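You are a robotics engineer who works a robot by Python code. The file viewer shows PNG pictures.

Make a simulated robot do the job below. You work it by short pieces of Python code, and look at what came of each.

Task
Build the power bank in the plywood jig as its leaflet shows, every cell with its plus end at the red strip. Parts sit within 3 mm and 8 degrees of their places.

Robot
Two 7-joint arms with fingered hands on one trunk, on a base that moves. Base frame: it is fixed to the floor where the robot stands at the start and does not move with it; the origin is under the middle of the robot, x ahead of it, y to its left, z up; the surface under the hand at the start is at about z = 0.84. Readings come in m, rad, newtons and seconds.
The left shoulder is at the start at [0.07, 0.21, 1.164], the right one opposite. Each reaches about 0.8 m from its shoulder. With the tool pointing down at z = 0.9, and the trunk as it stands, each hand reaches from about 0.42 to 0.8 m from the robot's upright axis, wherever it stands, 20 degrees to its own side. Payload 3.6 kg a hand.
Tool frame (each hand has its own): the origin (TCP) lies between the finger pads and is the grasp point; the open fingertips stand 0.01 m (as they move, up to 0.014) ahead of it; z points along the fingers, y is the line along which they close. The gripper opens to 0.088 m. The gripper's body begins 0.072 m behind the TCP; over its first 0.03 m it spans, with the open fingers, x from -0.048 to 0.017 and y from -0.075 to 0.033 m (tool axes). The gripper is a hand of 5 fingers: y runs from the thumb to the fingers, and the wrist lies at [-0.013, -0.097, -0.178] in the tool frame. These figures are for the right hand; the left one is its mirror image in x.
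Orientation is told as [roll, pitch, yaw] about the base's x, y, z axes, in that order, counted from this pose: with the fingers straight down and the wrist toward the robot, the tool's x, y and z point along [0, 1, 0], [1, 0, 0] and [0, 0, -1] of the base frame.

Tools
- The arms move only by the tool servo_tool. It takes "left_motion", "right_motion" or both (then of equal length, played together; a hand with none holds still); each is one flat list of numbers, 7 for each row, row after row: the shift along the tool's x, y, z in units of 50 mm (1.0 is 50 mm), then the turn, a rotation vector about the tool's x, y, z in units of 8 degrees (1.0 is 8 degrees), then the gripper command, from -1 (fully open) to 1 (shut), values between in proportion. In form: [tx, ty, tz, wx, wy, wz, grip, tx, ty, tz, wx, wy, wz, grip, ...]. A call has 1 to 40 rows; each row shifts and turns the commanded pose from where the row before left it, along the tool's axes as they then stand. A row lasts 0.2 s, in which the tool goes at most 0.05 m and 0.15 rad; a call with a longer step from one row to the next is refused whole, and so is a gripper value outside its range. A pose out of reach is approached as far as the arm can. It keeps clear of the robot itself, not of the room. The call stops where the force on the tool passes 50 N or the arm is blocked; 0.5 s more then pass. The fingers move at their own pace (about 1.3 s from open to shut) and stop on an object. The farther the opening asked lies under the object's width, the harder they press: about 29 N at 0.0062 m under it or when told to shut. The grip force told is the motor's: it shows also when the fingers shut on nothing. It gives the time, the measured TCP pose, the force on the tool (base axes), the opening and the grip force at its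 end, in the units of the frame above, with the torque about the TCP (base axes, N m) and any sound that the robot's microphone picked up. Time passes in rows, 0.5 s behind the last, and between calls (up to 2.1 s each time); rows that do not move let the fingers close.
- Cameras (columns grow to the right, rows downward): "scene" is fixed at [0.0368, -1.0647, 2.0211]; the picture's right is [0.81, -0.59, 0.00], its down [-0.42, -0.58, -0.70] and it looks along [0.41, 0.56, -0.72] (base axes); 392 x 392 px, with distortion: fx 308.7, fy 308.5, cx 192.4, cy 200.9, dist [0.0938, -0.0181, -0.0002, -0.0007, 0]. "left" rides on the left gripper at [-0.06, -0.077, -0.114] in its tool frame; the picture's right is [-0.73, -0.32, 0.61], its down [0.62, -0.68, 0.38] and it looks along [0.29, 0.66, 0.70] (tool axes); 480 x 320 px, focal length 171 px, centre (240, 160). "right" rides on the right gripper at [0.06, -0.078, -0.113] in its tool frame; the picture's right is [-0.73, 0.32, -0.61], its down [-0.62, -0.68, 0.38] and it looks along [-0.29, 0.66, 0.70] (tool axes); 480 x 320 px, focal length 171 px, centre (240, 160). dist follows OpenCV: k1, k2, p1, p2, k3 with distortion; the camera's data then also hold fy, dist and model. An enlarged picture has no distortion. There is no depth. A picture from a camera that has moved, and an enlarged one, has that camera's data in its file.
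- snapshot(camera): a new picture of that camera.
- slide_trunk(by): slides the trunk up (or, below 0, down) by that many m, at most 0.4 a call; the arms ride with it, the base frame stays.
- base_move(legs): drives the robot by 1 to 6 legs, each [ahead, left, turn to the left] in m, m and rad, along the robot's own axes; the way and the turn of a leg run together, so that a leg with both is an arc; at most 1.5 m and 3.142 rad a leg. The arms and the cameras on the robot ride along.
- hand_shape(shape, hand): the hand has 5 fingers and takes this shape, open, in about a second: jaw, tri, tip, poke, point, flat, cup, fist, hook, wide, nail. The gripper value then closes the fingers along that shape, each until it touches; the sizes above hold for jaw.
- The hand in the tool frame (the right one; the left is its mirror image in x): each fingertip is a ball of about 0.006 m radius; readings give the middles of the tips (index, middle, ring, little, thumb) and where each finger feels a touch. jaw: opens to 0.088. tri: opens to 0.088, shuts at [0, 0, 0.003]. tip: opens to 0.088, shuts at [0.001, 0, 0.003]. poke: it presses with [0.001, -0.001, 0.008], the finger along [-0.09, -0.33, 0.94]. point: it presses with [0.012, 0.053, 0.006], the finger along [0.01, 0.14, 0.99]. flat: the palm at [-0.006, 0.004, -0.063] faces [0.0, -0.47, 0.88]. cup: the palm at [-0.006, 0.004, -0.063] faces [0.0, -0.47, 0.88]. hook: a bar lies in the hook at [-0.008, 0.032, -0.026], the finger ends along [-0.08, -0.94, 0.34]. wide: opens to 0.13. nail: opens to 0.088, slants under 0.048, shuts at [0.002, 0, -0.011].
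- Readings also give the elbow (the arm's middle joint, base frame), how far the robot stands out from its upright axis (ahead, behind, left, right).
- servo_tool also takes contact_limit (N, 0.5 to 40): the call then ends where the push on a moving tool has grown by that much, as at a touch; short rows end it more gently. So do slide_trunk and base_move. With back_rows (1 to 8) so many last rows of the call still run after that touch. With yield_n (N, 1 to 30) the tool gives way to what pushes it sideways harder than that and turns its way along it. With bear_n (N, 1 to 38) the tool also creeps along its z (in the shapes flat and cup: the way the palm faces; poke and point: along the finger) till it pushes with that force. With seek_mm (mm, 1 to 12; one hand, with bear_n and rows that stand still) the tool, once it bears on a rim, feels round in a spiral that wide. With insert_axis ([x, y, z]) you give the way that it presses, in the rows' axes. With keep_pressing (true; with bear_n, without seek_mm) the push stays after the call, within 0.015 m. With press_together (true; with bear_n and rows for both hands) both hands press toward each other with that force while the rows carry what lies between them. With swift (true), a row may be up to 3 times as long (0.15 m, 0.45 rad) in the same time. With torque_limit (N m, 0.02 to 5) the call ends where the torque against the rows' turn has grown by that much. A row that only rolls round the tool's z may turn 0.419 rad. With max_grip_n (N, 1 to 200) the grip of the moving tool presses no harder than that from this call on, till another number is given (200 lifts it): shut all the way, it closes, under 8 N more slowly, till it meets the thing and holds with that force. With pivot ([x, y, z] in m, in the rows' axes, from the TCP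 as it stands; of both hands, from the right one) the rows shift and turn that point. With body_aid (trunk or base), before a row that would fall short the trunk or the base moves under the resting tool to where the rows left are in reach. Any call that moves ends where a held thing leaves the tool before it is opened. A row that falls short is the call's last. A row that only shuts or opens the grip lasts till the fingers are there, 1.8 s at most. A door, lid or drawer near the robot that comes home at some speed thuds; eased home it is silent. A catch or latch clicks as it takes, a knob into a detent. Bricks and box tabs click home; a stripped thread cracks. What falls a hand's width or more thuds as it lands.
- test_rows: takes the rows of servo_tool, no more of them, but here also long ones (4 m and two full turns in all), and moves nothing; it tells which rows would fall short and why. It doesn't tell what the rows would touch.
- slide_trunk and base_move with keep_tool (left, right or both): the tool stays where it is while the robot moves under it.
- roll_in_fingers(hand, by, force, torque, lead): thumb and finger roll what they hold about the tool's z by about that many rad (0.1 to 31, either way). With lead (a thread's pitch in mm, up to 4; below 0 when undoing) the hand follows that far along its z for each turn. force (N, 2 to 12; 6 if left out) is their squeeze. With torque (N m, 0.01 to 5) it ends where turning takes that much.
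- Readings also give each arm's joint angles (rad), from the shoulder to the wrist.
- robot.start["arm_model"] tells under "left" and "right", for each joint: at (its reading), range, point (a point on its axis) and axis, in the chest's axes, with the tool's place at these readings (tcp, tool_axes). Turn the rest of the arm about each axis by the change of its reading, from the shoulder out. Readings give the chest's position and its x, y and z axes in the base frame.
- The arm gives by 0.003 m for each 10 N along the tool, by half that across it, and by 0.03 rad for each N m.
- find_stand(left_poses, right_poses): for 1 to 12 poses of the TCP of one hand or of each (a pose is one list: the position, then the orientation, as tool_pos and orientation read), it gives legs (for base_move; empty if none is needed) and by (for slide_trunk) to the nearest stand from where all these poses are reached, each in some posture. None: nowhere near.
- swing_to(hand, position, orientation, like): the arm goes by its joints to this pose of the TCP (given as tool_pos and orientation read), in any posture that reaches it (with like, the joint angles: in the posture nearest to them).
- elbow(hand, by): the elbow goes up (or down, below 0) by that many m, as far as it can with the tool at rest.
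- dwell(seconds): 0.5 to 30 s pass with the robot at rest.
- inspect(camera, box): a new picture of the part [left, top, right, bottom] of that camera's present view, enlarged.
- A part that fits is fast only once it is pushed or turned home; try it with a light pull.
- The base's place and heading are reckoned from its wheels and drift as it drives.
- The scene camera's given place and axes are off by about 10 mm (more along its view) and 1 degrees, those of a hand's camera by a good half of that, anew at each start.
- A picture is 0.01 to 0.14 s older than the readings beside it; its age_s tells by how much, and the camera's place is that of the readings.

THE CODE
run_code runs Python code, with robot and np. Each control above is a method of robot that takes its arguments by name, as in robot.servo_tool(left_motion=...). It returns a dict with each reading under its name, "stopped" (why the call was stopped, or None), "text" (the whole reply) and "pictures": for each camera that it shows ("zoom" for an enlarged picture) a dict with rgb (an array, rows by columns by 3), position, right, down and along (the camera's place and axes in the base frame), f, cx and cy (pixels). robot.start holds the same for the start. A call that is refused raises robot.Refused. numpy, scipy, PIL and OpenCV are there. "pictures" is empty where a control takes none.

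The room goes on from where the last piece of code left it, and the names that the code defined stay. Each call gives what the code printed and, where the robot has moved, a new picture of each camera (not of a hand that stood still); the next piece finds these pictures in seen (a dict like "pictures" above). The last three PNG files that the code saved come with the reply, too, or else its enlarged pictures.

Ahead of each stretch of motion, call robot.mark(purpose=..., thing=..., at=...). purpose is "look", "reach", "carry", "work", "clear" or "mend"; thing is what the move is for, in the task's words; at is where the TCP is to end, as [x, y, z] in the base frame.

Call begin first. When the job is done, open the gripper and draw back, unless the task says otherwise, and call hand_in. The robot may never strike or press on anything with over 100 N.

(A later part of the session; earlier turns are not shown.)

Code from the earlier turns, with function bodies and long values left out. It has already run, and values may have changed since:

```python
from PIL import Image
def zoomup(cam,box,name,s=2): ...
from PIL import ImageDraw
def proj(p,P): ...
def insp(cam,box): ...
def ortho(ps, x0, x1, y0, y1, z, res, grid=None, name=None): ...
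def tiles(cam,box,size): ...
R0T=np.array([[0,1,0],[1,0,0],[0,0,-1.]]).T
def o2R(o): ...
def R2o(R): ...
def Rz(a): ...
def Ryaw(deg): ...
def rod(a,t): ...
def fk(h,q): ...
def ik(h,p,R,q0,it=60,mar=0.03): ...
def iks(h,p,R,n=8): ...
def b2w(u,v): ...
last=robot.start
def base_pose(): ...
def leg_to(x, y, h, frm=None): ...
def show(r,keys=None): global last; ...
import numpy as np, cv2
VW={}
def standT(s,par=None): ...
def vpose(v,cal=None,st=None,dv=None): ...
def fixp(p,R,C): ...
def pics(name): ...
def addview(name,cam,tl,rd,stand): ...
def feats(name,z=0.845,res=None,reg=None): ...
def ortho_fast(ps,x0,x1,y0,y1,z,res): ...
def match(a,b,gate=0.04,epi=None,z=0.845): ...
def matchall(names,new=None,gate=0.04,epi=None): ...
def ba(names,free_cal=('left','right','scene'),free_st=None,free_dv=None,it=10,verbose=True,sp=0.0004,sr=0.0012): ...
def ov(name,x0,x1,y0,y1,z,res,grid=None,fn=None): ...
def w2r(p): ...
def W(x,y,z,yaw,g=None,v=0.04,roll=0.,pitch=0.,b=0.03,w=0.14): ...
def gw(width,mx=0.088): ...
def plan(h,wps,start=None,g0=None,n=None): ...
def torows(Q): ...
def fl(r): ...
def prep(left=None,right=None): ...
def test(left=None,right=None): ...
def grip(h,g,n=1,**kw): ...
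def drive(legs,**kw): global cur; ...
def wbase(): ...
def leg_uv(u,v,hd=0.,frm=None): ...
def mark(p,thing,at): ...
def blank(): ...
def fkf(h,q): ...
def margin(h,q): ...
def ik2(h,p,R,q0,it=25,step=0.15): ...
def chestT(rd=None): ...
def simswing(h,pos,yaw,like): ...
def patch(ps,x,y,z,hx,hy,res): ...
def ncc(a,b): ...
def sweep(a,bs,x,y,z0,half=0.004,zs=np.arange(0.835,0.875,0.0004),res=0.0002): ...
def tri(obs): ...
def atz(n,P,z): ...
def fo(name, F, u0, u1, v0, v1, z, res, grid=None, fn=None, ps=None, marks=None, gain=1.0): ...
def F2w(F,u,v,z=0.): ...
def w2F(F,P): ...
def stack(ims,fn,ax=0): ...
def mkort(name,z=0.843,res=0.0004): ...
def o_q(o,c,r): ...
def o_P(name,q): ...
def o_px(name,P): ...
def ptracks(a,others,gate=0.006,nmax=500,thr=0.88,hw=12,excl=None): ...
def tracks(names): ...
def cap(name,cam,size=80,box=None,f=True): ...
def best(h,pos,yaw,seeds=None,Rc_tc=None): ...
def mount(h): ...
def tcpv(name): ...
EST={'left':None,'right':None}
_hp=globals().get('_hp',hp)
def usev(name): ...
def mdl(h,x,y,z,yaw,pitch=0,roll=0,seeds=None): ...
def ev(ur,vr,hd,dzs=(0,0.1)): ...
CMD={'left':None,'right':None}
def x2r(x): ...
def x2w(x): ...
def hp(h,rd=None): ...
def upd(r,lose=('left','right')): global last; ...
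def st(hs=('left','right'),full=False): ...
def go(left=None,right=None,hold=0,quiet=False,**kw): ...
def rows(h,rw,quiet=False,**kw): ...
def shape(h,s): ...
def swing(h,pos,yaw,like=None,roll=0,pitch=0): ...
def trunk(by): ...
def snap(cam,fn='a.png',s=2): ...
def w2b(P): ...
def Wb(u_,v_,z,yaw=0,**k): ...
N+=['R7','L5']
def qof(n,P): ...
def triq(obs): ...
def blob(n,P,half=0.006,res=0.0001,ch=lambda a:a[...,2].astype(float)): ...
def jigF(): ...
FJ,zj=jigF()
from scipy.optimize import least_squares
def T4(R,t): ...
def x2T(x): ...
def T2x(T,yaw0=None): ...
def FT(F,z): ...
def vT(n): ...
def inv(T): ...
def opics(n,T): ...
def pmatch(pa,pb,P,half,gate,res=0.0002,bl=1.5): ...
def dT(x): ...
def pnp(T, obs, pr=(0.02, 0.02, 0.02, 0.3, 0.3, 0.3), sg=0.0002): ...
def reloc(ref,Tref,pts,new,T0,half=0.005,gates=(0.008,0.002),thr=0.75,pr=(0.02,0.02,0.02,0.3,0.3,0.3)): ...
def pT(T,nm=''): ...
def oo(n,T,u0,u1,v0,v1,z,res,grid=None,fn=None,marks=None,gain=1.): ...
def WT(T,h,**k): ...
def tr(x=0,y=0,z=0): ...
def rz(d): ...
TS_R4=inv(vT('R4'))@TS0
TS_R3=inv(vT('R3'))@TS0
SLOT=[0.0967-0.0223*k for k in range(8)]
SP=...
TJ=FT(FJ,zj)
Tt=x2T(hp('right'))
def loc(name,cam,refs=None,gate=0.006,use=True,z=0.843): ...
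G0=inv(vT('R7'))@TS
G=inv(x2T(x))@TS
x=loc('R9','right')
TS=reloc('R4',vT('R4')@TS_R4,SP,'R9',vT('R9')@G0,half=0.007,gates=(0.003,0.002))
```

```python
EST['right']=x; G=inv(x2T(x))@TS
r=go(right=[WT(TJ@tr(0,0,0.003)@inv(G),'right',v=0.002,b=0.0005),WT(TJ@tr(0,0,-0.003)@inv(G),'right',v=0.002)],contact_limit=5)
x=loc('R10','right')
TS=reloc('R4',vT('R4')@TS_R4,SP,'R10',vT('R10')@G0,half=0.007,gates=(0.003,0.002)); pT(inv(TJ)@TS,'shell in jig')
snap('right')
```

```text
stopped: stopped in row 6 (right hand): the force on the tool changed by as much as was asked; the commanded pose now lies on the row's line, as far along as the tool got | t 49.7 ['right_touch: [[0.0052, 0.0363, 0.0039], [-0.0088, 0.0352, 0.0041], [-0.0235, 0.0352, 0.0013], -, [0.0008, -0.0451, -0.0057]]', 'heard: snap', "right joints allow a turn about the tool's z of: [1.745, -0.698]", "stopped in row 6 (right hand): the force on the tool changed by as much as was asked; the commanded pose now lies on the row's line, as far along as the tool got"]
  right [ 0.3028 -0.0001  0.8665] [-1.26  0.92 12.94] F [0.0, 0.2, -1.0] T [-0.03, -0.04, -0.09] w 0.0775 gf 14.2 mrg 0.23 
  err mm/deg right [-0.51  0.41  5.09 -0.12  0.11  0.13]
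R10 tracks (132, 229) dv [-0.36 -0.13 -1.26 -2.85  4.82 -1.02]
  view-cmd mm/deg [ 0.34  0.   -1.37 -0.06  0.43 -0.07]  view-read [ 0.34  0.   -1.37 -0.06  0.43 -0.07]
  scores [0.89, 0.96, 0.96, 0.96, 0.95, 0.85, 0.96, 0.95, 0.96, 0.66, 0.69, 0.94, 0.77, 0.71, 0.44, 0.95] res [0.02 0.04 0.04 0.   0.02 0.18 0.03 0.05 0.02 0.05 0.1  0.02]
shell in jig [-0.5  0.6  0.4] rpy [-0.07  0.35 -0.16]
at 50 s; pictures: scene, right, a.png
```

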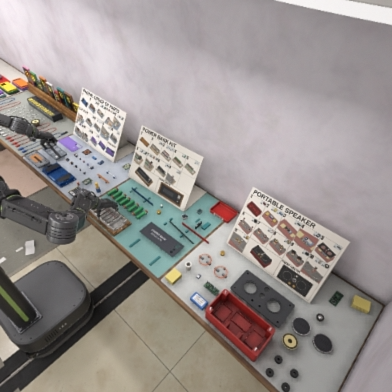

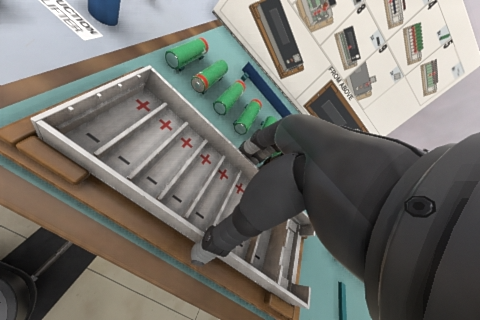

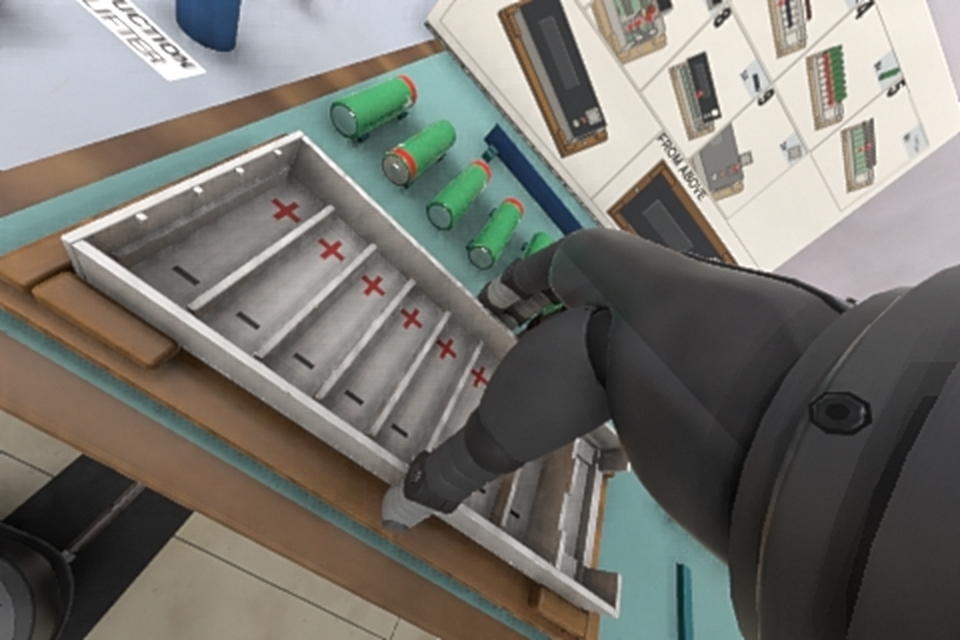

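```python
TJ0=FT(FJ,0.)
stack([oo(n,TJ0,0.08,0.26,-0.14,0.20,0.856,0.0003,0.01) for n in ['R0','S2']],'a.png',0)
stack([oo(n,TJ0,0.03,0.40,-0.52,-0.10,0.845,0.0004,0.02) for n in ['S2']],'b.png',0)
for n in ['R0','S2','R8']: print(n,w2F(FJ,vpose(VW[n])[1]))
```

```text
R0 [-0.0131  0.1098  1.2829]
S2 [-0.4568 -1.0076  2.0225]
R8 [-0.0713  0.0534  0.991 ]
at 50 s; pictures: a.png, b.png
```

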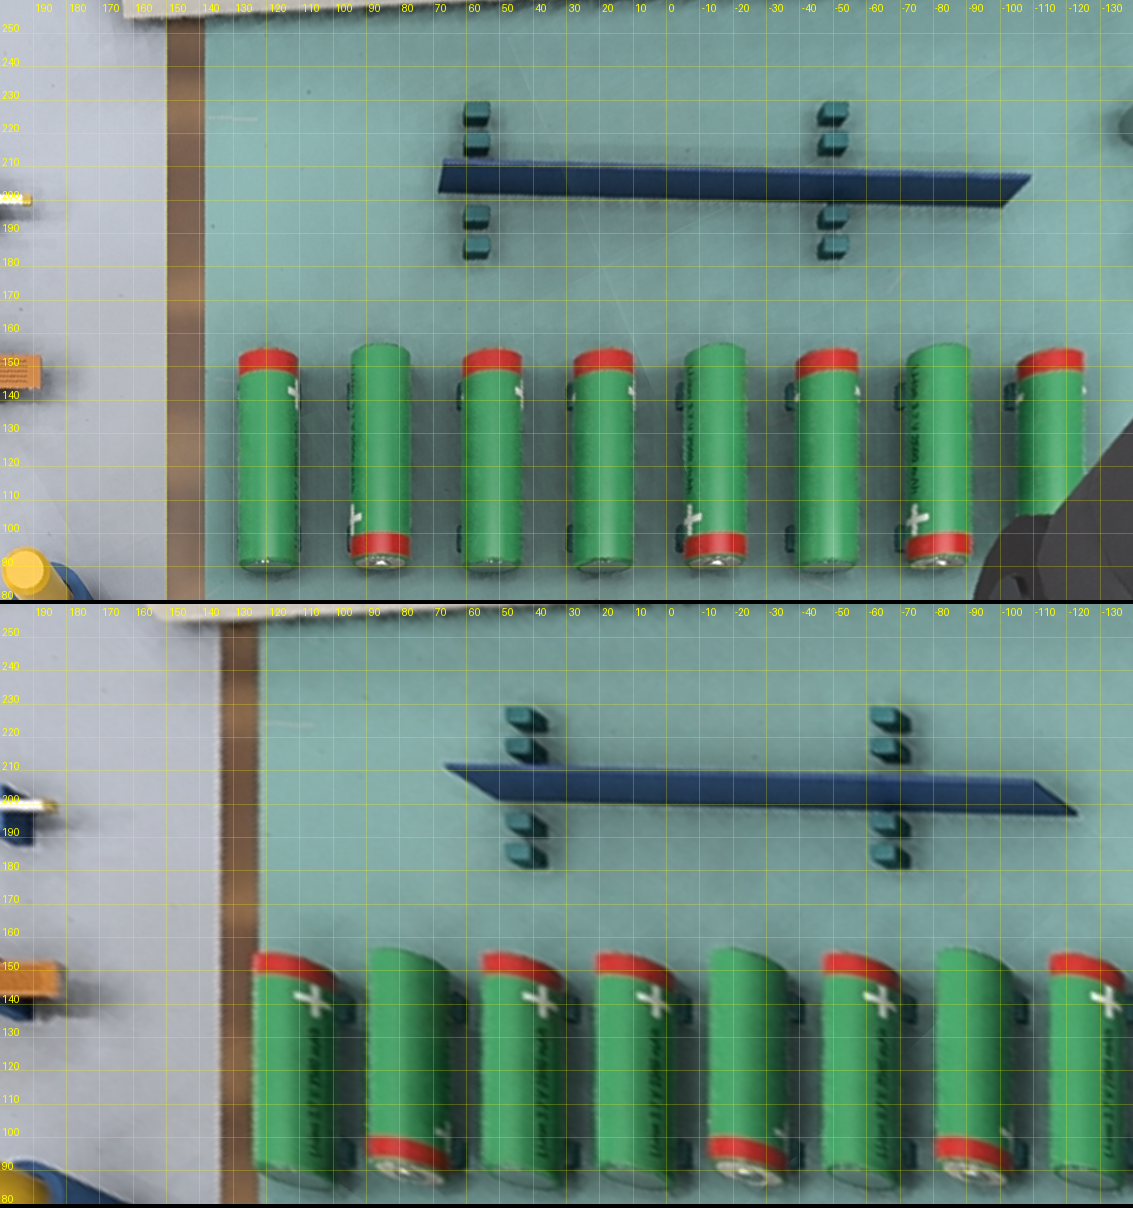

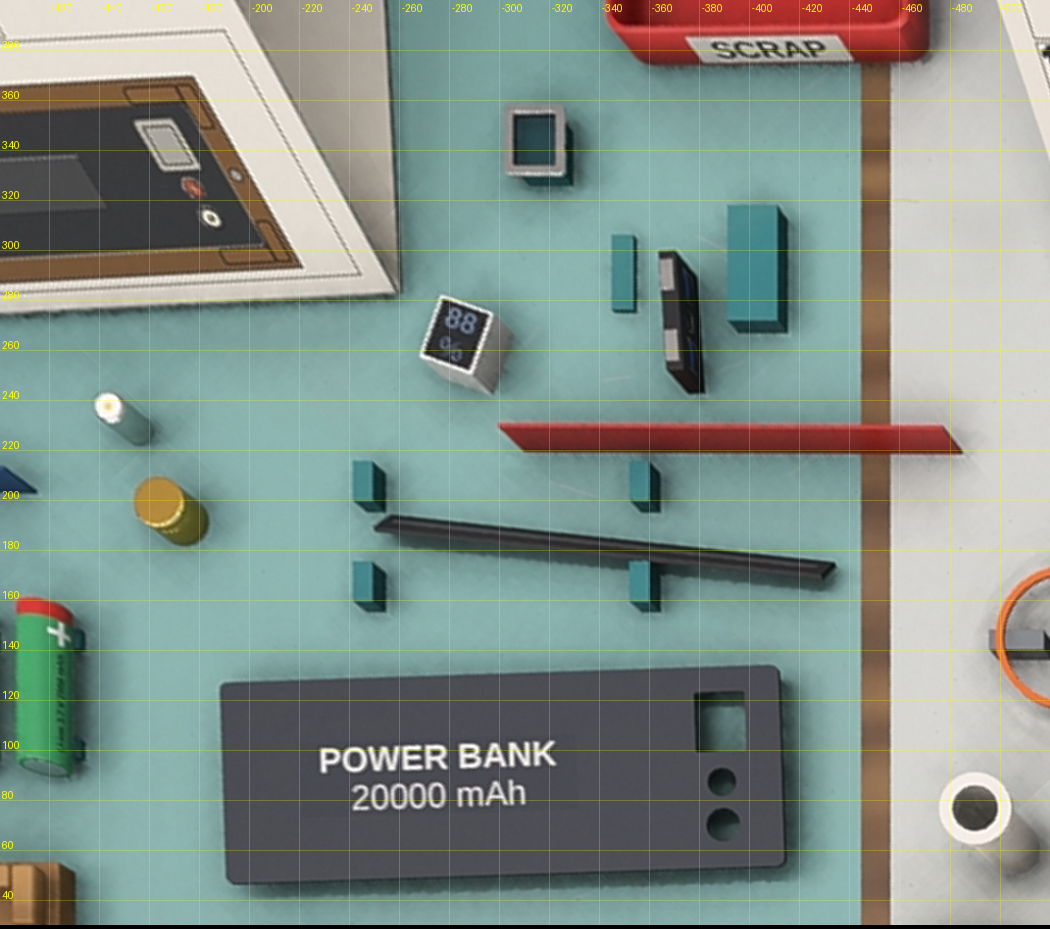

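```python
def Wj(u_,v_,z,yaw=0,**k):
    p=F2w(FJ,u_,v_); return W(p[0],p[1],z,np.degrees(FJ[2])+yaw,**k)
def xj(x): return np.r_[w2F(FJ,x[:3])*1e3,np.degrees(x[3]),np.degrees(x[4]),np.degrees(x[5]-FJ[2])].round(2)
mark('clear','shell',F2w(FJ,0.0,0.0,0.94))
EST['right']=x; a=xj(x); print(a)
rows('right',[[0,-0.001/0.05,0,0,0,0,-1],[0,-0.0025/0.05,0,0,0,0,-1],[0,0,0,0,0,0,-1]])
go(right=[Wj(0.0,0.0,0.90,1.5,v=0.02,b=0.015),Wj(0.05,-0.02,0.95,0)])
x=loc('R11','right'); snap('right')
TS=reloc('R3',vT('R3')@TS_R3,SP,'R11',TS,half=0.007,gates=(0.003,0.002)); pT(inv(TJ)@TS,'shell in jig')
stack([oo('R11',TS,-0.045,0.045,-0.115,0.115,0.023,0.0002,0.01),oo('R11',TS,-0.045,0.045,-0.115,0.115,0.002,0.0002,0.01)],'b.png')
```

```text
[  4.46   0.67 865.13  -1.32   1.34   2.36]
stopped: None | t 50.9 ["right joints allow a turn about the tool's z of: [1.745, -3.84]"]
  right [0.3026 0.0002 0.8667] [-1.15  1.15 13.11] F [0.2, -0.4, -0.5] T [-0.02, 0.01, 0.0] w 0.0792 gf 0.0 mrg 0.23 
stopped: None | t 52.5 ["right joints allow a turn about the tool's z of: [1.396, -2.443]"]
  right [ 0.3504 -0.014   0.95  ] [ 0.34 -0.11 10.36] F [1.7, 0.9, 0.0] T [-0.01, 0.02, -0.02] w 0.0827 gf 0.1 mrg 0.31 
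  err mm/deg right [-1.36 -1.94  0.    0.34 -0.11 -0.16]
R11 tracks (126, 176) dv [-0.29  0.08 -1.59  0.75  1.46  0.11]
  view-cmd mm/deg [-1.05 -1.34 -1.71  0.19 -0.02 -0.08]  view-read [ 0.31  0.6  -1.71 -0.15  0.09  0.07]
  scores [0.9, 0.96, 0.95, 0.94, 0.96, 0.67, 0.95, 0.96, 0.96, 0.61, 0.0, 0.74, 0.0, 0.0, 0.0, 0.73] res [0.03 0.04 0.01 0.03 0.05 0.04 0.04 0.01]
shell in jig [-0.4  0.5 -0.6] rpy [ 0.36 -0.21 -0.1 ]
at 52 s; pictures: scene, right, a.png, b.png
```

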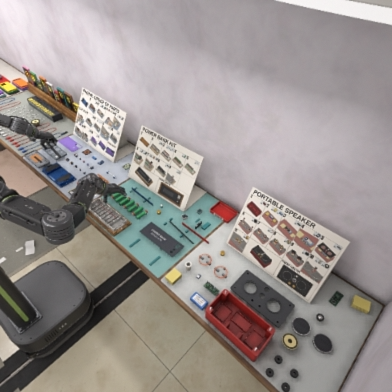

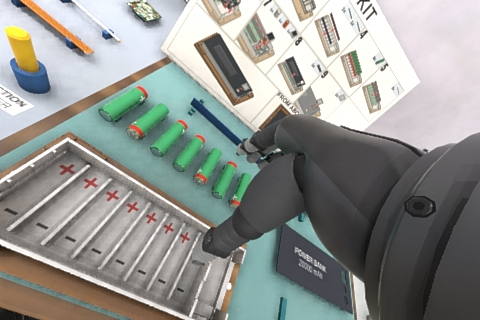

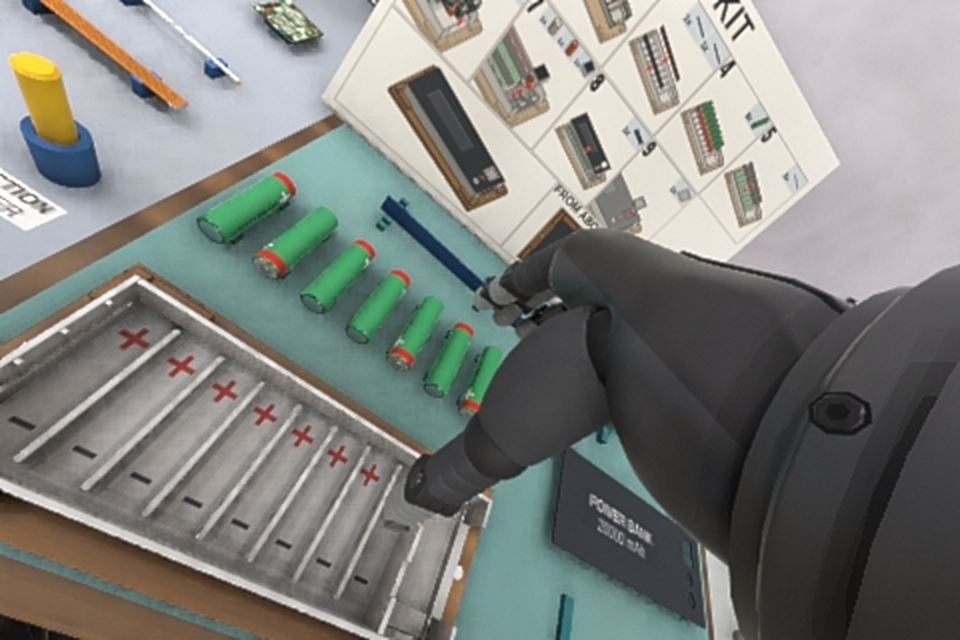

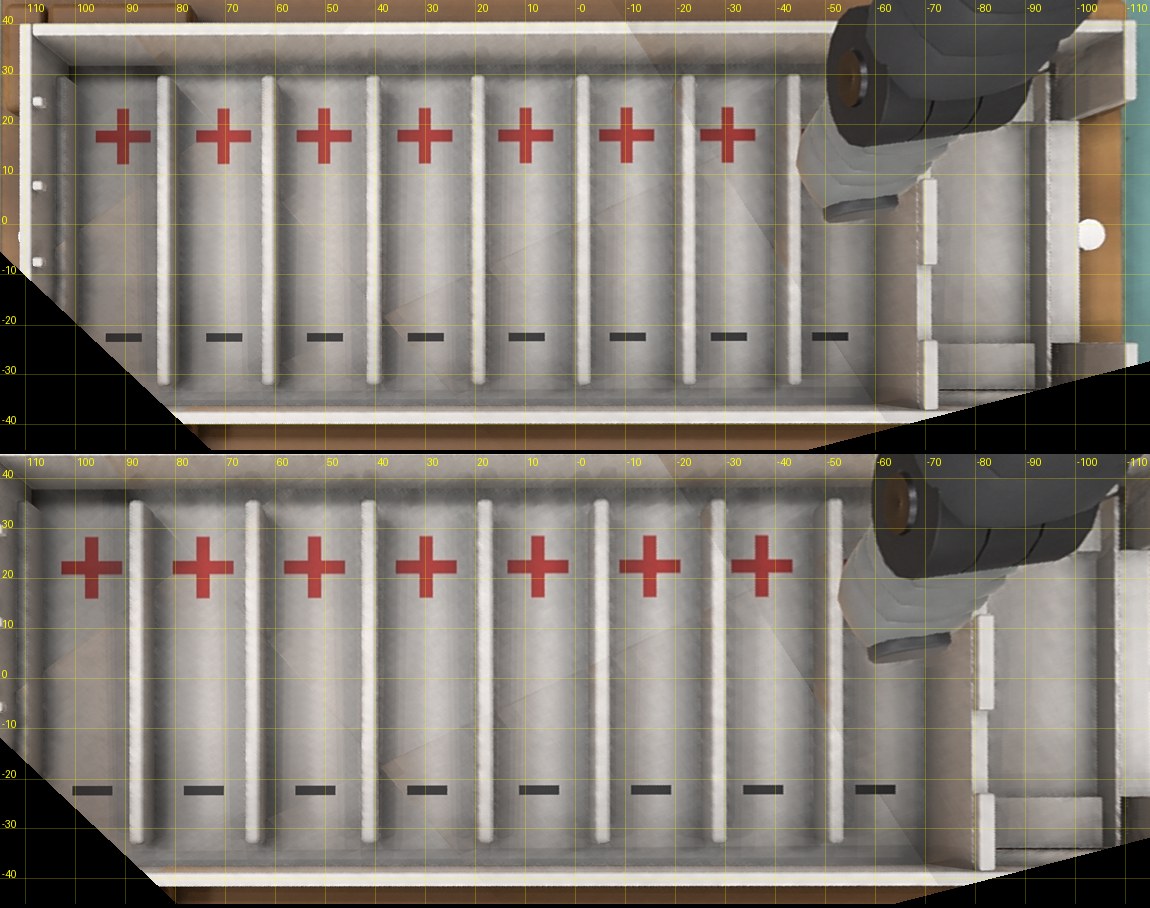

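```python
TSJ=FT((0,0,0),0)@tr(-0.0004,0.0005,-0.0005)@rz(-0.1)   # shell in the jig's frame
def shellT():
    F,z=jigF(); return FT(F,z)@TSJ
mark('reach','blue strip',F2w(FJ,0.2092,-0.021,0.857))
shape('right','tri')
r=go(right=[Wj(0.19,-0.018,0.93,-1.4,g=gw(0.022),b=0.04),Wj(0.2092,-0.017,0.885,-1.4,v=0.02)],hold=2,max_grip_n=6)
print(r['right_fingertips'])
x=loc('R12','right'); print(xj(x)); snap('right')
stack([oo(n,TJ0,0.17,0.24,-0.14,0.10,0.8565,0.0002,0.01,gain=1.6) for n in ['R12','R11','S2']],'b.png',0)
```

```text
stopped: None | t 55.8 ['right_mean force: [0.21, -0.19, -0.35]', "right joints allow a turn about the tool's z of: [1.571, -0.349]"]
  right [0.5048 0.0186 0.8859] [-0.06 -0.34  8.81] F [0.0, 0.0, -0.1] T [-0.01, -0.01, 0.02] w 0.0221 gf 0.1 mrg 0.65 
  err mm/deg right [-2.96 -1.38  0.9  -0.06 -0.34 -0.3 ]
[[0.0067, 0.0179, 0.0025], [-0.0078, 0.0172, 0.0028], [-0.0215, -0.0063, -0.0465], [-0.0315, -0.0073, -0.0523], [0.0, -0.0167, 0.0023]]
R12 tracks (26, 39) dv [ 0.02  0.95 -1.44 -1.37  0.9  -0.02]
  view-cmd mm/deg [-2.49 -1.27 -0.05 -0.05 -0.28 -0.31]  view-read [ 0.47  0.11 -0.95  0.01  0.06 -0.01]
[206.52 -17.8  884.95  -0.05  -0.28  -1.71]
at 56 s; pictures: scene, right, a.png, b.png
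```

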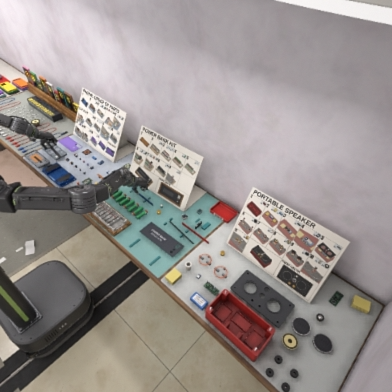

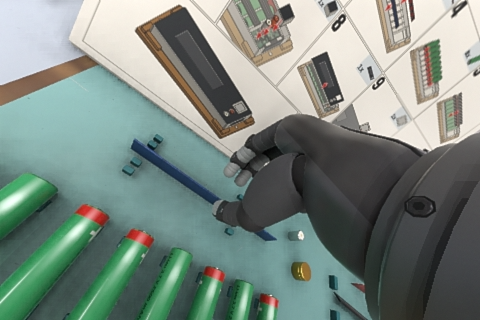

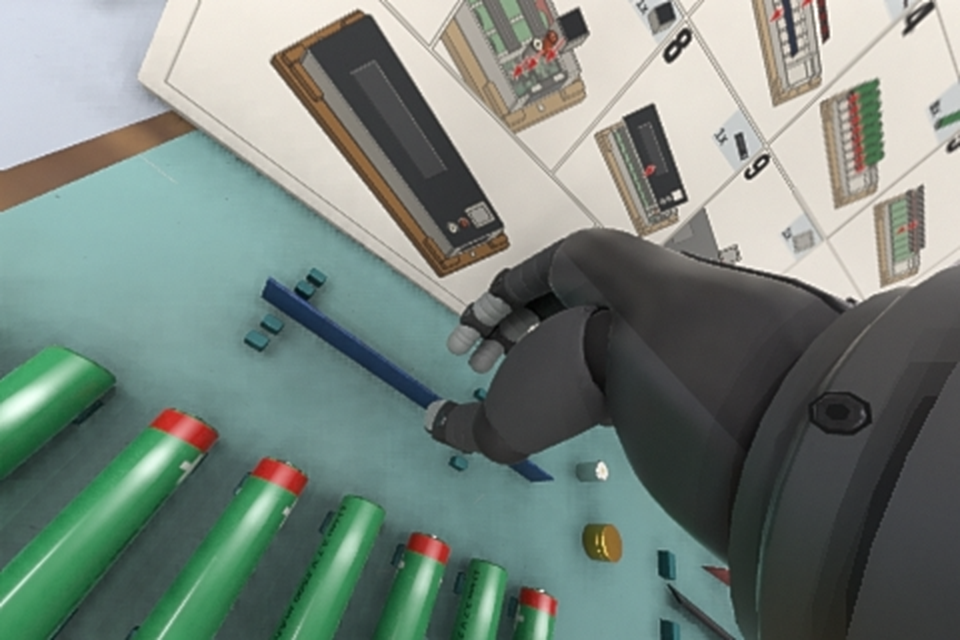

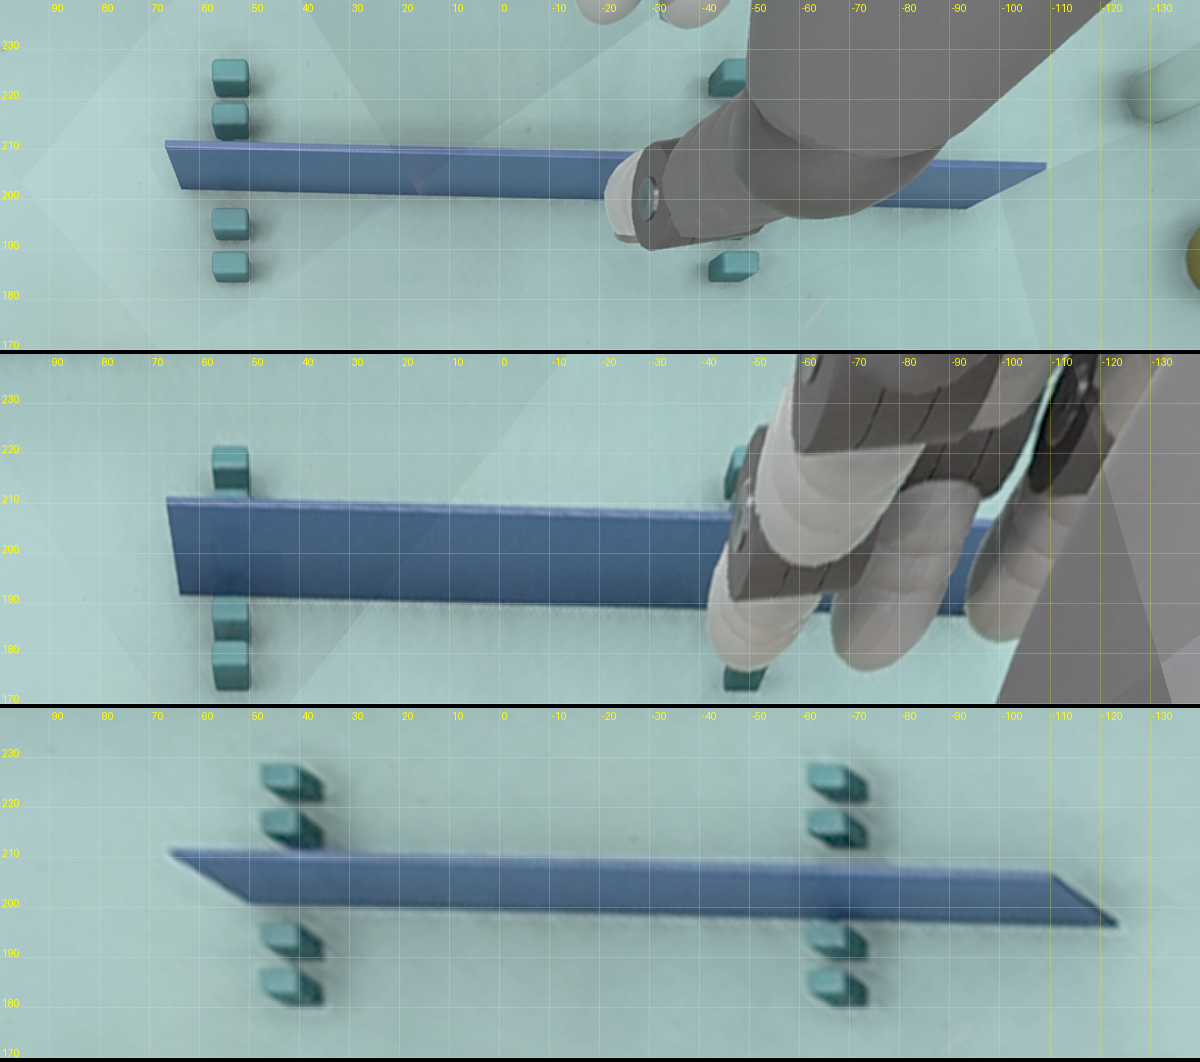

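```python
z1=zoomup('right',[395,0,480,57],'a.png',2); z2=zoomup('right',[400,35,480,150],'b.png',2)
EST['right']=x
r=go(right=[Wj(0.2089,-0.0212,0.868,-1.43,g=gw(0.014),v=0.01,b=0.004),Wj(0.2089,-0.0212,0.8557,-1.43,v=0.006)],hold=1)
print(r['right_fingertips'])
x=loc('R13','right'); print(xj(x))
z3=zoomup('right',[180,140,290,230],'c.png',2)
```

```text
stopped: None | t 57.5 ["right joints allow a turn about the tool's z of: [1.745, -0.349]"]
  right [0.5086 0.0163 0.856 ] [ 0.17 -0.34  9.16] F [-0.9, -0.2, 0.7] T [0.01, 0.0, -0.04] w 0.016 gf 0.0 mrg 0.65 
  err mm/deg right [ 0.41  0.49  0.3   0.17 -0.34  0.07]
[[0.0077, 0.0127, 0.0039], [-0.007, 0.013, 0.0028], [-0.0215, -0.0063, -0.0465], [-0.0299, -0.0073, -0.0525], [0.0001, -0.0123, 0.0023]]
R13 tracks (43, 72) dv [ 2.05  0.76 -1.41 -0.65  0.93 -0.74]
  view-cmd mm/deg [ 1.54  0.71 -1.34  0.13 -0.29  0.07]  view-read [ 1.13  0.22 -1.64 -0.04  0.06 -0.  ]
[210.54 -20.78 854.36   0.13  -0.29  -1.36]
at 58 s; pictures: scene, right, a.png, b.png, c.png
```

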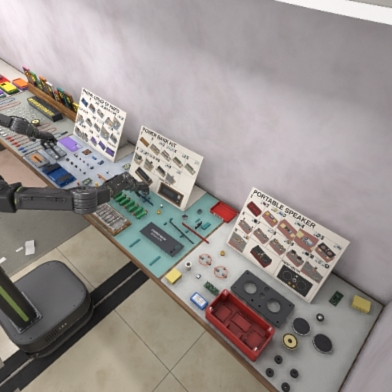

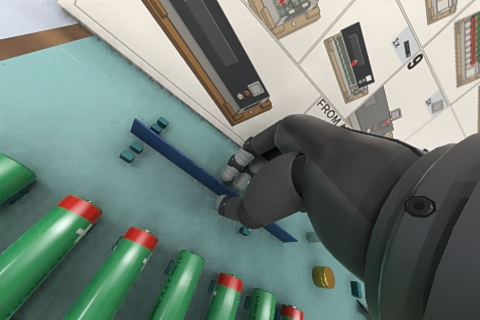

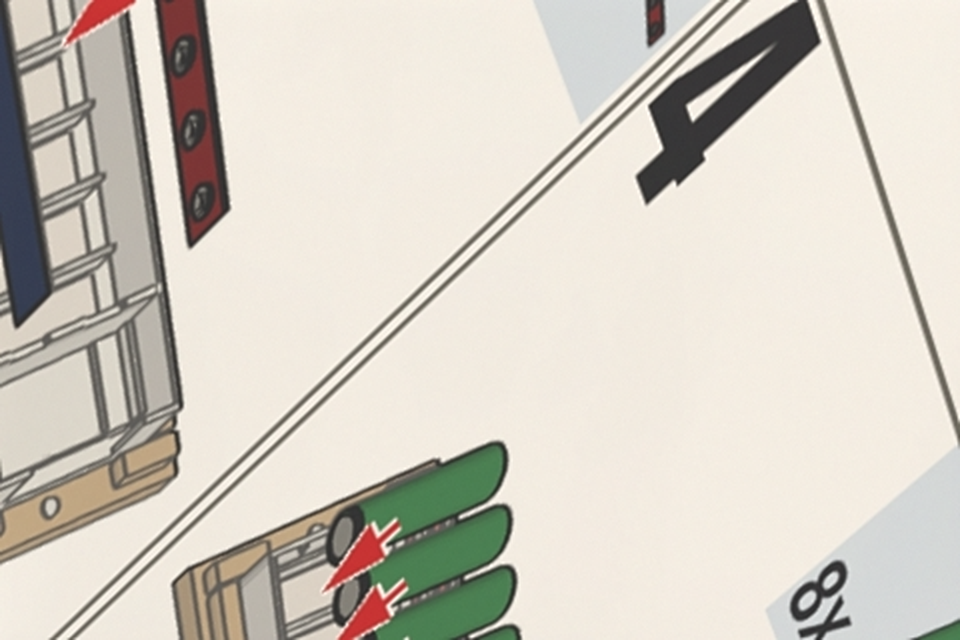

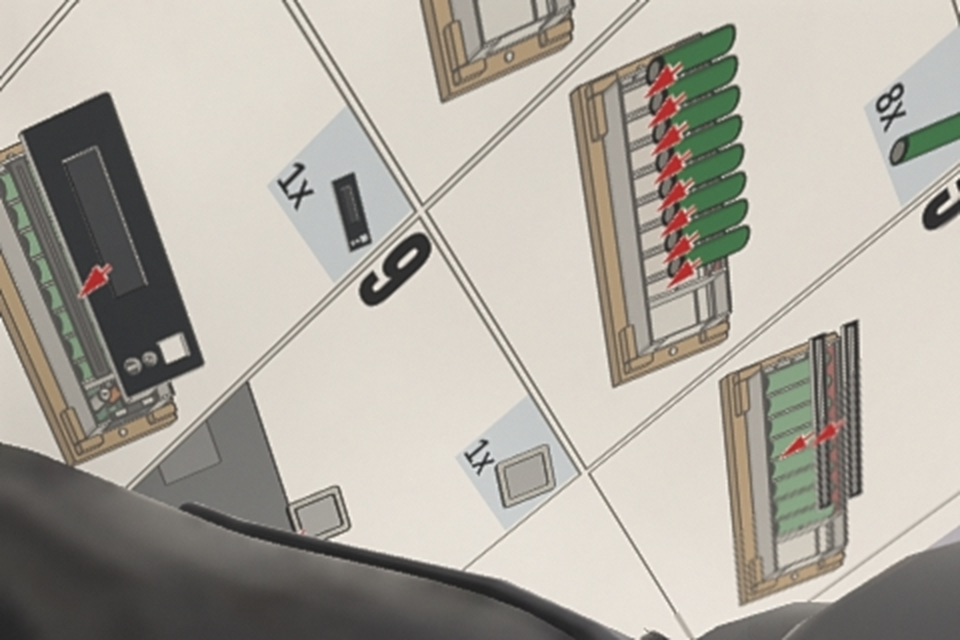

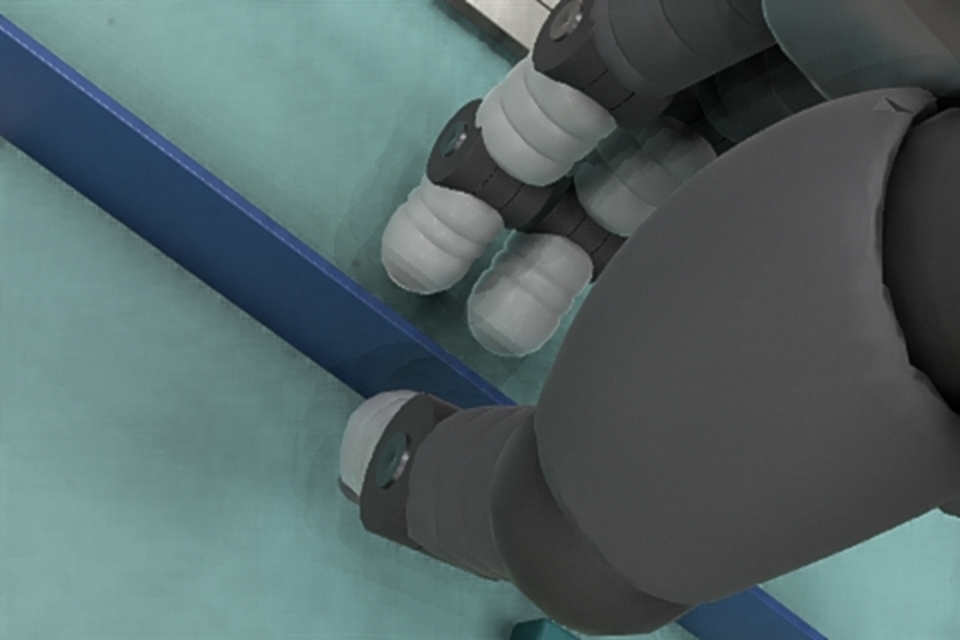

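```python
def tipcheck(h,box,fn='a.png',s=2,tips=None):
    p=insp(h,box); Rm,tm_=mount(h); q=fixp(p,Rm,tm_); im=Image.fromarray(p['rgb']).resize((480*s,320*s),Image.LANCZOS); d=ImageDraw.Draw(im)
    for t_ in (tips if tips is not None else last[h+'_fingertips']):
        t_=np.array(t_); a=(t_-tm_)/np.linalg.norm(t_-tm_); e1=np.cross(a,[0,0,1]); e1/=np.linalg.norm(e1); e2=np.cross(a,e1)
        pts=[tuple(proj(q,t_+0.006*(np.cos(k)*e1+np.sin(k)*e2))*s) for k in np.linspace(0,6.2832,40)]
        d.line(pts,fill=(255,0,255))
    im.save(fn)
tipcheck('right',[200,150,275,220],'a.png',2)
print(mount('right'))
stack([oo(n,TJ0,0.17,0.24,-0.14,0.10,0.856,0.0002,0.01,gain=1.6) for n in ['R13']],'b.png',0)
```

```text
(array([[-0.7295, -0.615 , -0.2993],
       [ 0.3157, -0.6909,  0.6504],
       [-0.6068,  0.38  ,  0.6982]]), array([ 0.0529, -0.0742, -0.1159]))
at 58 s; pictures: a.png, b.png
```

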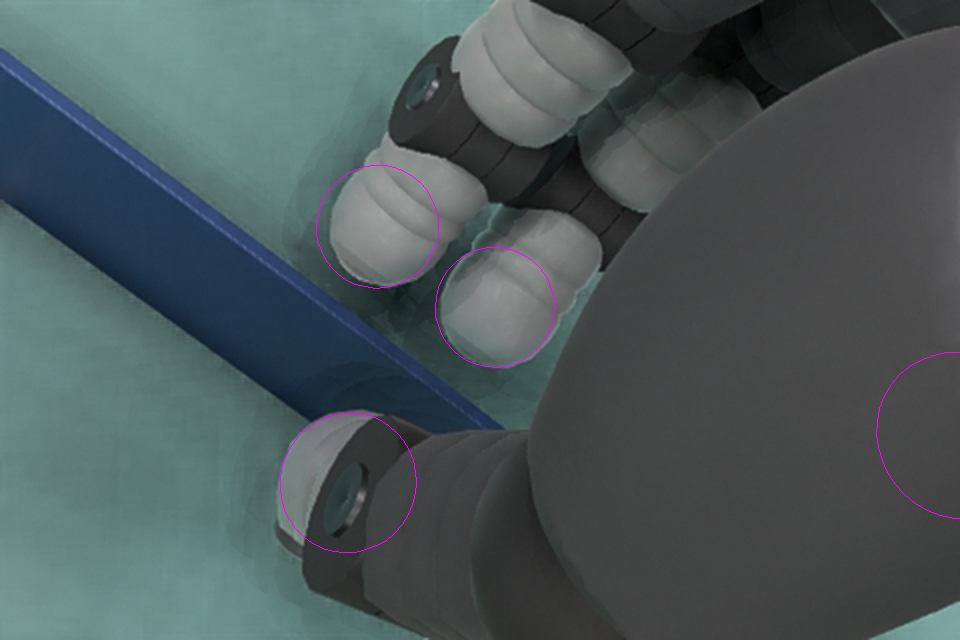

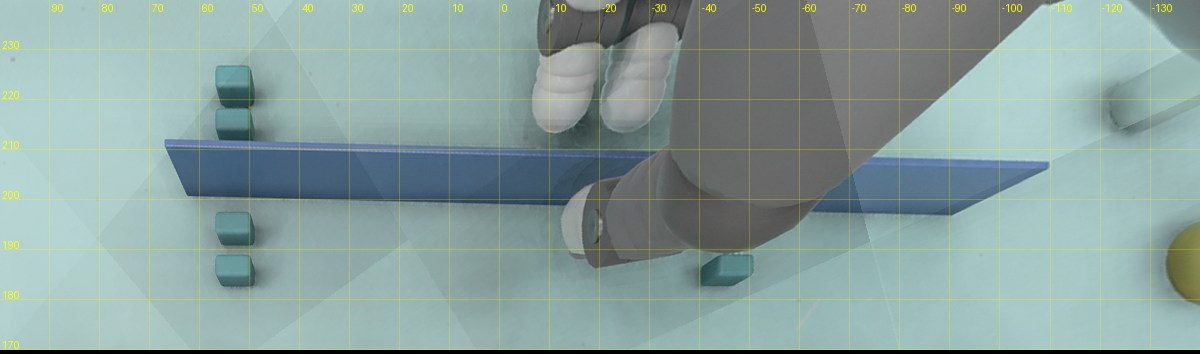

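```python
TB0=FT((*F2w(FJ,0.2089,-0.0212)[:2],FJ[2]+np.radians(-1.43)),0.856); TB_R13=inv(vT('R13'))@TB0
EST['right']=x
go(right=[Wj(0.2091,-0.0212,0.8555,-1.43,g=gw(0.010),v=0.002)])
r=grip('right',1,max_grip_n=6); print(r['right_fingertips'])
z3=zoomup('right',[120,100,320,260],'a.png',2)
```

```text
stopped: None | t 58.6 ["right joints allow a turn about the tool's z of: [1.745, -0.349]"]
  right [0.5085 0.0155 0.8572] [0.06 0.   8.87] F [-0.1, -0.1, -0.5] T [0.04, 0.0, 0.01] w 0.0108 gf 0.1 mrg 0.65 
  err mm/deg right [ 0.09 -0.34  1.7   0.06  0.   -0.22]
stopped: None | t 60.1 ['right_mean force: [0.12, 0.04, 0.11]', 'right_touch: [[0.0071, 0.001, 0.0022], [-0.0077, 0.001, 0.0027], -, -, [0.0002, -0.0026, 0.0015]]', "right joints allow a turn about the tool's z of: [1.745, -0.349]"]
  right [0.5084 0.0155 0.8572] [0.06 0.   8.87] F [-0.2, -0.5, -0.4] T [-0.01, 0.01, 0.01] w 0.0009 gf 6.2 mrg 0.65 
[[0.0073, 0.0048, 0.0029], [-0.0068, 0.0049, 0.0034], [-0.0216, -0.0058, -0.0511], [-0.0297, -0.0072, -0.0564], [-0.0003, -0.0075, 0.0023]]
at 60 s; pictures: scene, right, a.png
```

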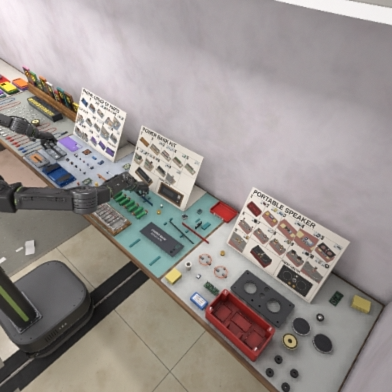

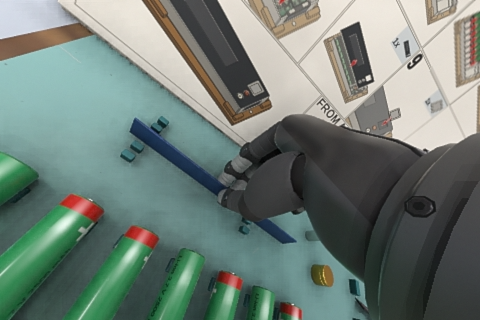

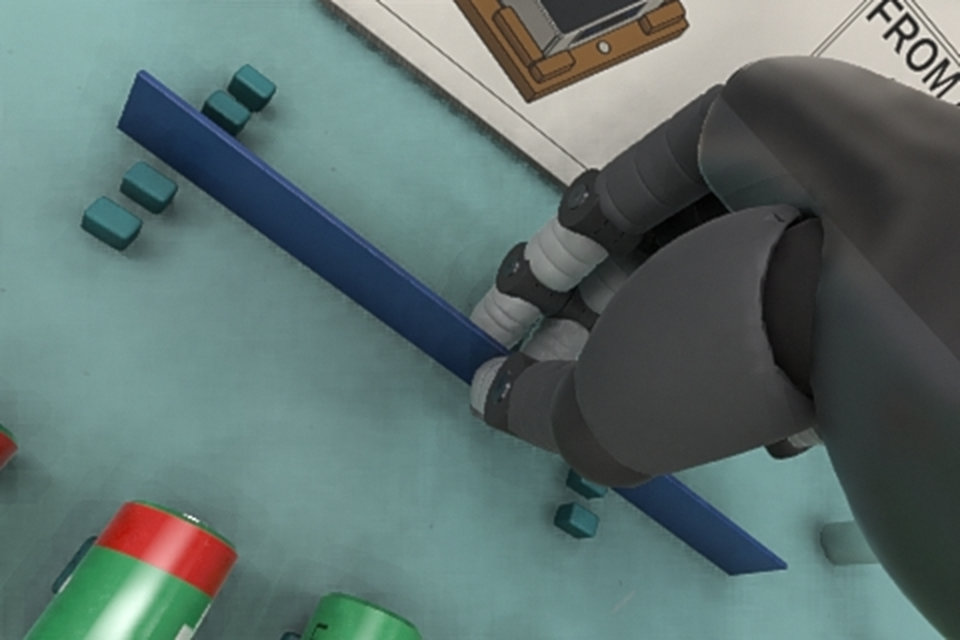

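```python
src=r'''
def sample(ps,P):
    P=np.asarray(P,float); out=np.full(P.shape[:-1]+(3,),np.nan); best_=np.full(P.shape[:-2],-1.)
    for p in ps:
        uv=proj(p,P); h,w=p['rgb'].shape[:2]
        m=np.minimum(np.minimum(uv[...,0],w-uv[...,0]),np.minimum(uv[...,1],h-uv[...,1])).min(-1)
        k=(m>1)&(m>best_)
        if k.any():
            if '_f' not in p or True: im=cv2.GaussianBlur(p['rgb'].astype(np.float32),(0,0),0.8)
            out[k]=cv2.remap(im,(uv[k][...,0]-.5).astype(np.float32),(uv[k][...,1]-.5).astype(np.float32),cv2.INTER_LINEAR); best_[k]=m[k]
    return out
def edgefit(views,T,edges,fn,searches=(0.002,0.001,0.0005),pr=(0.005,0.005,0.005,0.1,0.1,0.1),step=0.002,mind=4,verbose=True):
    # edges: (A,B,inside point) in the object's frame; fn(rgb) is higher inside
    if isinstance(views,str): views=[views]
    T0=T.copy(); x=np.zeros(6)
    for S in searches:
        obs=[]
        for nv in views:
            ps=pics(nv); C=ps[0]['position']
            for ei,(A,B,I) in enumerate(edges if not isinstance(edges,dict) else edges[nv]):
                A,B,I=map(np.array,(A,B,I)); n=max(3,int(np.linalg.norm(B-A)/step)); Pm=A+(B-A)*((np.arange(n)+.5)/n)[:,None]
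                Pw=Pm@T[:3,:3].T+T[:3,3]; dw=T[:3,:3]@(B-A); dw/=np.linalg.norm(dw); nr=np.cross(Pw-C,dw); nr/=np.linalg.norm(nr,axis=1)[:,None]
                nr*=-np.sign(nr@(T[:3,:3]@(I-A)))[:,None]
                ds=0.00005; s=np.arange(-S-0.0003,S+0.0003,ds); c=sample(ps,Pw[:,None]+nr[:,None]*s[None,:,None]); f=fn(c)
                f=cv2.GaussianBlur(np.nan_to_num(f).astype(np.float32),(9,1),2.0); g=f[:,:-6]-f[:,6:]; ss=s[3:-3]
                for i in range(n):
                    if np.isnan(c[i]).any(): continue
                    j=int(g[i].argmax())
                    if g[i,j]<mind or j<2 or j>len(ss)-3: continue
                    w_=np.maximum(g[i,j-2:j+3]-g[i,j-2:j+3].min(),0); sj=(ss[j-2:j+3]*w_).sum()/max(w_.sum(),1e-9)
                    Q=Pw[i]+nr[i]*sj; m=np.cross(Q-C,dw); m/=np.linalg.norm(m); obs.append((Pm[i],C,m,ei))
        Pm=np.array([o[0] for o in obs]); Cs=np.array([o[1] for o in obs]); ms=np.array([o[2] for o in obs]); ei=np.array([o[3] for o in obs])
        def f(x):
            M=T0@dT(x); return np.r_[np.einsum('ij,ij->i',Pm@M[:3,:3].T+M[:3,3]-Cs,ms)/max(0.0001,S/8),x/np.array(pr)]
        sol=least_squares(f,x,loss='cauchy',x_scale=[1e-3]*3+[1e-2]*3); x=sol.x; T=T0@dT(x)
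    e=sol.fun[:-6]*max(0.0001,S/8)*1e3
    if verbose: print('  edges n/med|err|mm',[(int((ei==k).sum()),round(float(np.median(np.abs(e[ei==k]))),2)) for k in np.unique(ei)],'shift',np.round(x*[1e3,1e3,1e3,57.3,57.3,57.3],2))
    return T
def overlay(h,box,segs,fn='a.png',s=2,view=None,gain=1.):
    p=insp(h,box); q=fixp(p,*vpose(VW[view])); a=p['rgb']
    if gain!=1: a=(255*(a/255.)**(1/gain)).astype(np.uint8)
    im=Image.fromarray(a).resize((a.shape[1]*s,a.shape[0]*s),Image.LANCZOS); d=ImageDraw.Draw(im)
    for T,E in segs:
        for e in E: d.line([tuple(proj(q,T[:3,:3]@np.array(P)+T[:3,3])*s) for P in e[:2]],fill=(255,255,0))
    if fn: im.save(fn)
    return im
def boxat(view,P,half):
    p=dict(VW[view]['tiles'][0]); R,C=vpose(VW[view]); q=(np.array(P)-C)@R
    if VW[view]['cam']=='scene':
        u,v=proj(fixp(robot.start['pictures']['scene'],R,C),P); return [u-half,v-half,u+half,v+half]
    u=240+171.1*q[0]/q[2]; v=160+171.1*q[1]/q[2]; u=min(max(u,1.5*half),480-1.5*half); v=min(max(v,half),320-half); return [u-1.5*half,v-half,u+1.5*half,v+half]
'''
open('edge_src.py','w').write(src); exec(src)
def stripE(H=0.0172,t=0.0013,L=0.1762):
    a=L/2; I=(-t/2,0,-H/2)
    return [((t/2,a-0.002,0),(t/2,0.015,0),I),((-t/2,a-0.002,-H),(-t/2,0.015,-H),I),((t/2,-0.066,0),(t/2,-a+0.002,0),I),((-t/2,-0.070,-H),(-t/2,-a+0.002,-H),I),
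            ((-t/2,a,-0.001),(-t/2,a,-H+0.001),I),((-t/2,-a,-0.001),(-t/2,-a,-H+0.001),I)]
blue=lambda c:(c[...,2]-c[...,1])/(c.sum(-1)+30)*300
for H in (0.0166,0.017,0.0174,0.0178):
    T_=edgefit(['R12','R13'],TB0,stripE(H),blue); pT(inv(TJ0)@T_,H)
```

```text
edges n/med|err|mm [(70, 0.02), (70, 0.07), (20, 0.04), (16, 0.12), (14, 0.05), (14, 0.14)] shift [ 0.8   0.3  -0.74 -0.29  2.1  -0.23]
0.0166 [209.7 -20.9 855.3] rpy [-0.29  2.1  -1.67]
  edges n/med|err|mm [(70, 0.02), (70, 0.06), (20, 0.04), (16, 0.12), (14, 0.04), (14, 0.09)] shift [ 0.69  0.32 -0.56 -0.32  1.28 -0.25]
0.017 [209.6 -20.9 855.4] rpy [-0.33  1.28 -1.68]
  edges n/med|err|mm [(70, 0.02), (70, 0.04), (20, 0.07), (16, 0.12), (14, 0.03), (14, 0.04)] shift [ 0.58  0.34 -0.38 -0.36  0.51 -0.26]
0.0174 [209.5 -20.9 855.6] rpy [-0.36  0.51 -1.7 ]
  edges n/med|err|mm [(70, 0.02), (70, 0.03), (20, 0.06), (16, 0.12), (14, 0.04), (14, 0.05)] shift [ 0.5   0.38 -0.23 -0.42 -0.21 -0.29]
0.0178 [209.4 -20.8 855.8] rpy [-0.42 -0.21 -1.72]
at 60 s; pictures: none, as the robot has not moved
```

```python
HS=0.0175
GB=inv(x2T(hp('right')))@TB0@tr(0,0,0)   # first guess of the strip in the hand
TSW=shellT(); mark('carry','blue strip',F2w(FJ,-0.036,0.02,0.88))
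tgt=lambda dz,du=0:TSW@tr(-0.0358+du,0.0196,0.002+HS+dz)
a=xj(hp('right'))
go(right=[Wj(a[0]/1e3,a[1]/1e3,0.895,-1.43,v=0.015,b=0.015),Wj(0.02,0.01,0.92,0,b=0.03),WT(tgt(0.026,0.002)@inv(GB),'right',v=0.015)],hold=2)
x=loc('R14','right'); print(xj(x))
TB=edgefit('R14',x2T(x)@GB,stripE(HS),blue,searches=(0.004,0.002,0.001,0.0005)); pT(inv(TSW)@TB,'strip in shell')
SP2=[(0.0222,v_,0.002) for v_ in SLOT[:7]]+[(-0.0223,v_,0.002) for v_ in SLOT[:7]]+[(0.0385,0.1095,0.023)]
TS=reloc('R11',TSW,SP2,'R14',TSW,half=0.007,gates=(0.002,),thr=0.85); pT(inv(TSW)@TS,'shell check')
snap('right'); overlay('right',boxat('R14',(TB@[0,0.085,-0.01,1])[:3],27),[(TB,stripE(HS))],'b.png',view='R14'); overlay('right',boxat('R14',(TB@[0,-0.08,-0.01,1])[:3],27),[(TB,stripE(HS))],'c.png',view='R14');
```

```text
stopped: None | t 63.4 ['right_mean force: [-0.36, -0.1, -0.24]', 'right_touch: [[0.0078, 0.0007, 0.0023], [-0.0074, 0.0006, 0.003], -, -, [0.0007, -0.0034, 0.0016]]', "right joints allow a turn about the tool's z of: [0.0, -4.189]"]
  right [0.2643 0.0115 0.8959] [-0.23  0.74 10.53] F [0.4, 0.1, 0.0] T [0.0, -0.01, 0.0] w 0.001 gf 6.2 mrg 0.05 
  err mm/deg right [ 2.41 -0.56  3.14 -0.23  0.74  0.12]
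R14 tracks (109, 264) dv [-0.56  0.2  -0.93  0.77  2.41 -0.09]
  view-cmd mm/deg [ 1.48 -1.96  1.49 -0.15  0.85  0.11]  view-read [-0.93 -1.39 -1.66  0.08  0.1  -0.01]
[-32.87  17.97 894.24  -0.15   0.85   0.01]
  edges n/med|err|mm [(35, 0.03), (35, 0.03), (10, 0.04), (8, 0.11), (7, 0.02), (7, 0.03)] shift [-1.44 -0.5   0.78 -1.43  4.27 -1.98]
strip in shell [-34.1  16.9  47.8] rpy [-1.69  5.08 -1.95]
  scores [0.98, 0.99, 0.99, 0.99, 0.0, 0.0, -0.09, 0.0, 0.03, 0.14, 0.06, 0.0, 0.0, 0.0, 0.79] res [0.   0.01 0.   0.  ]
shell check [ 0.4 -0.2  0. ] rpy [-0.1  -0.   -0.02]
at 63 s; pictures: scene, right, a.png, b.png, c.png
```

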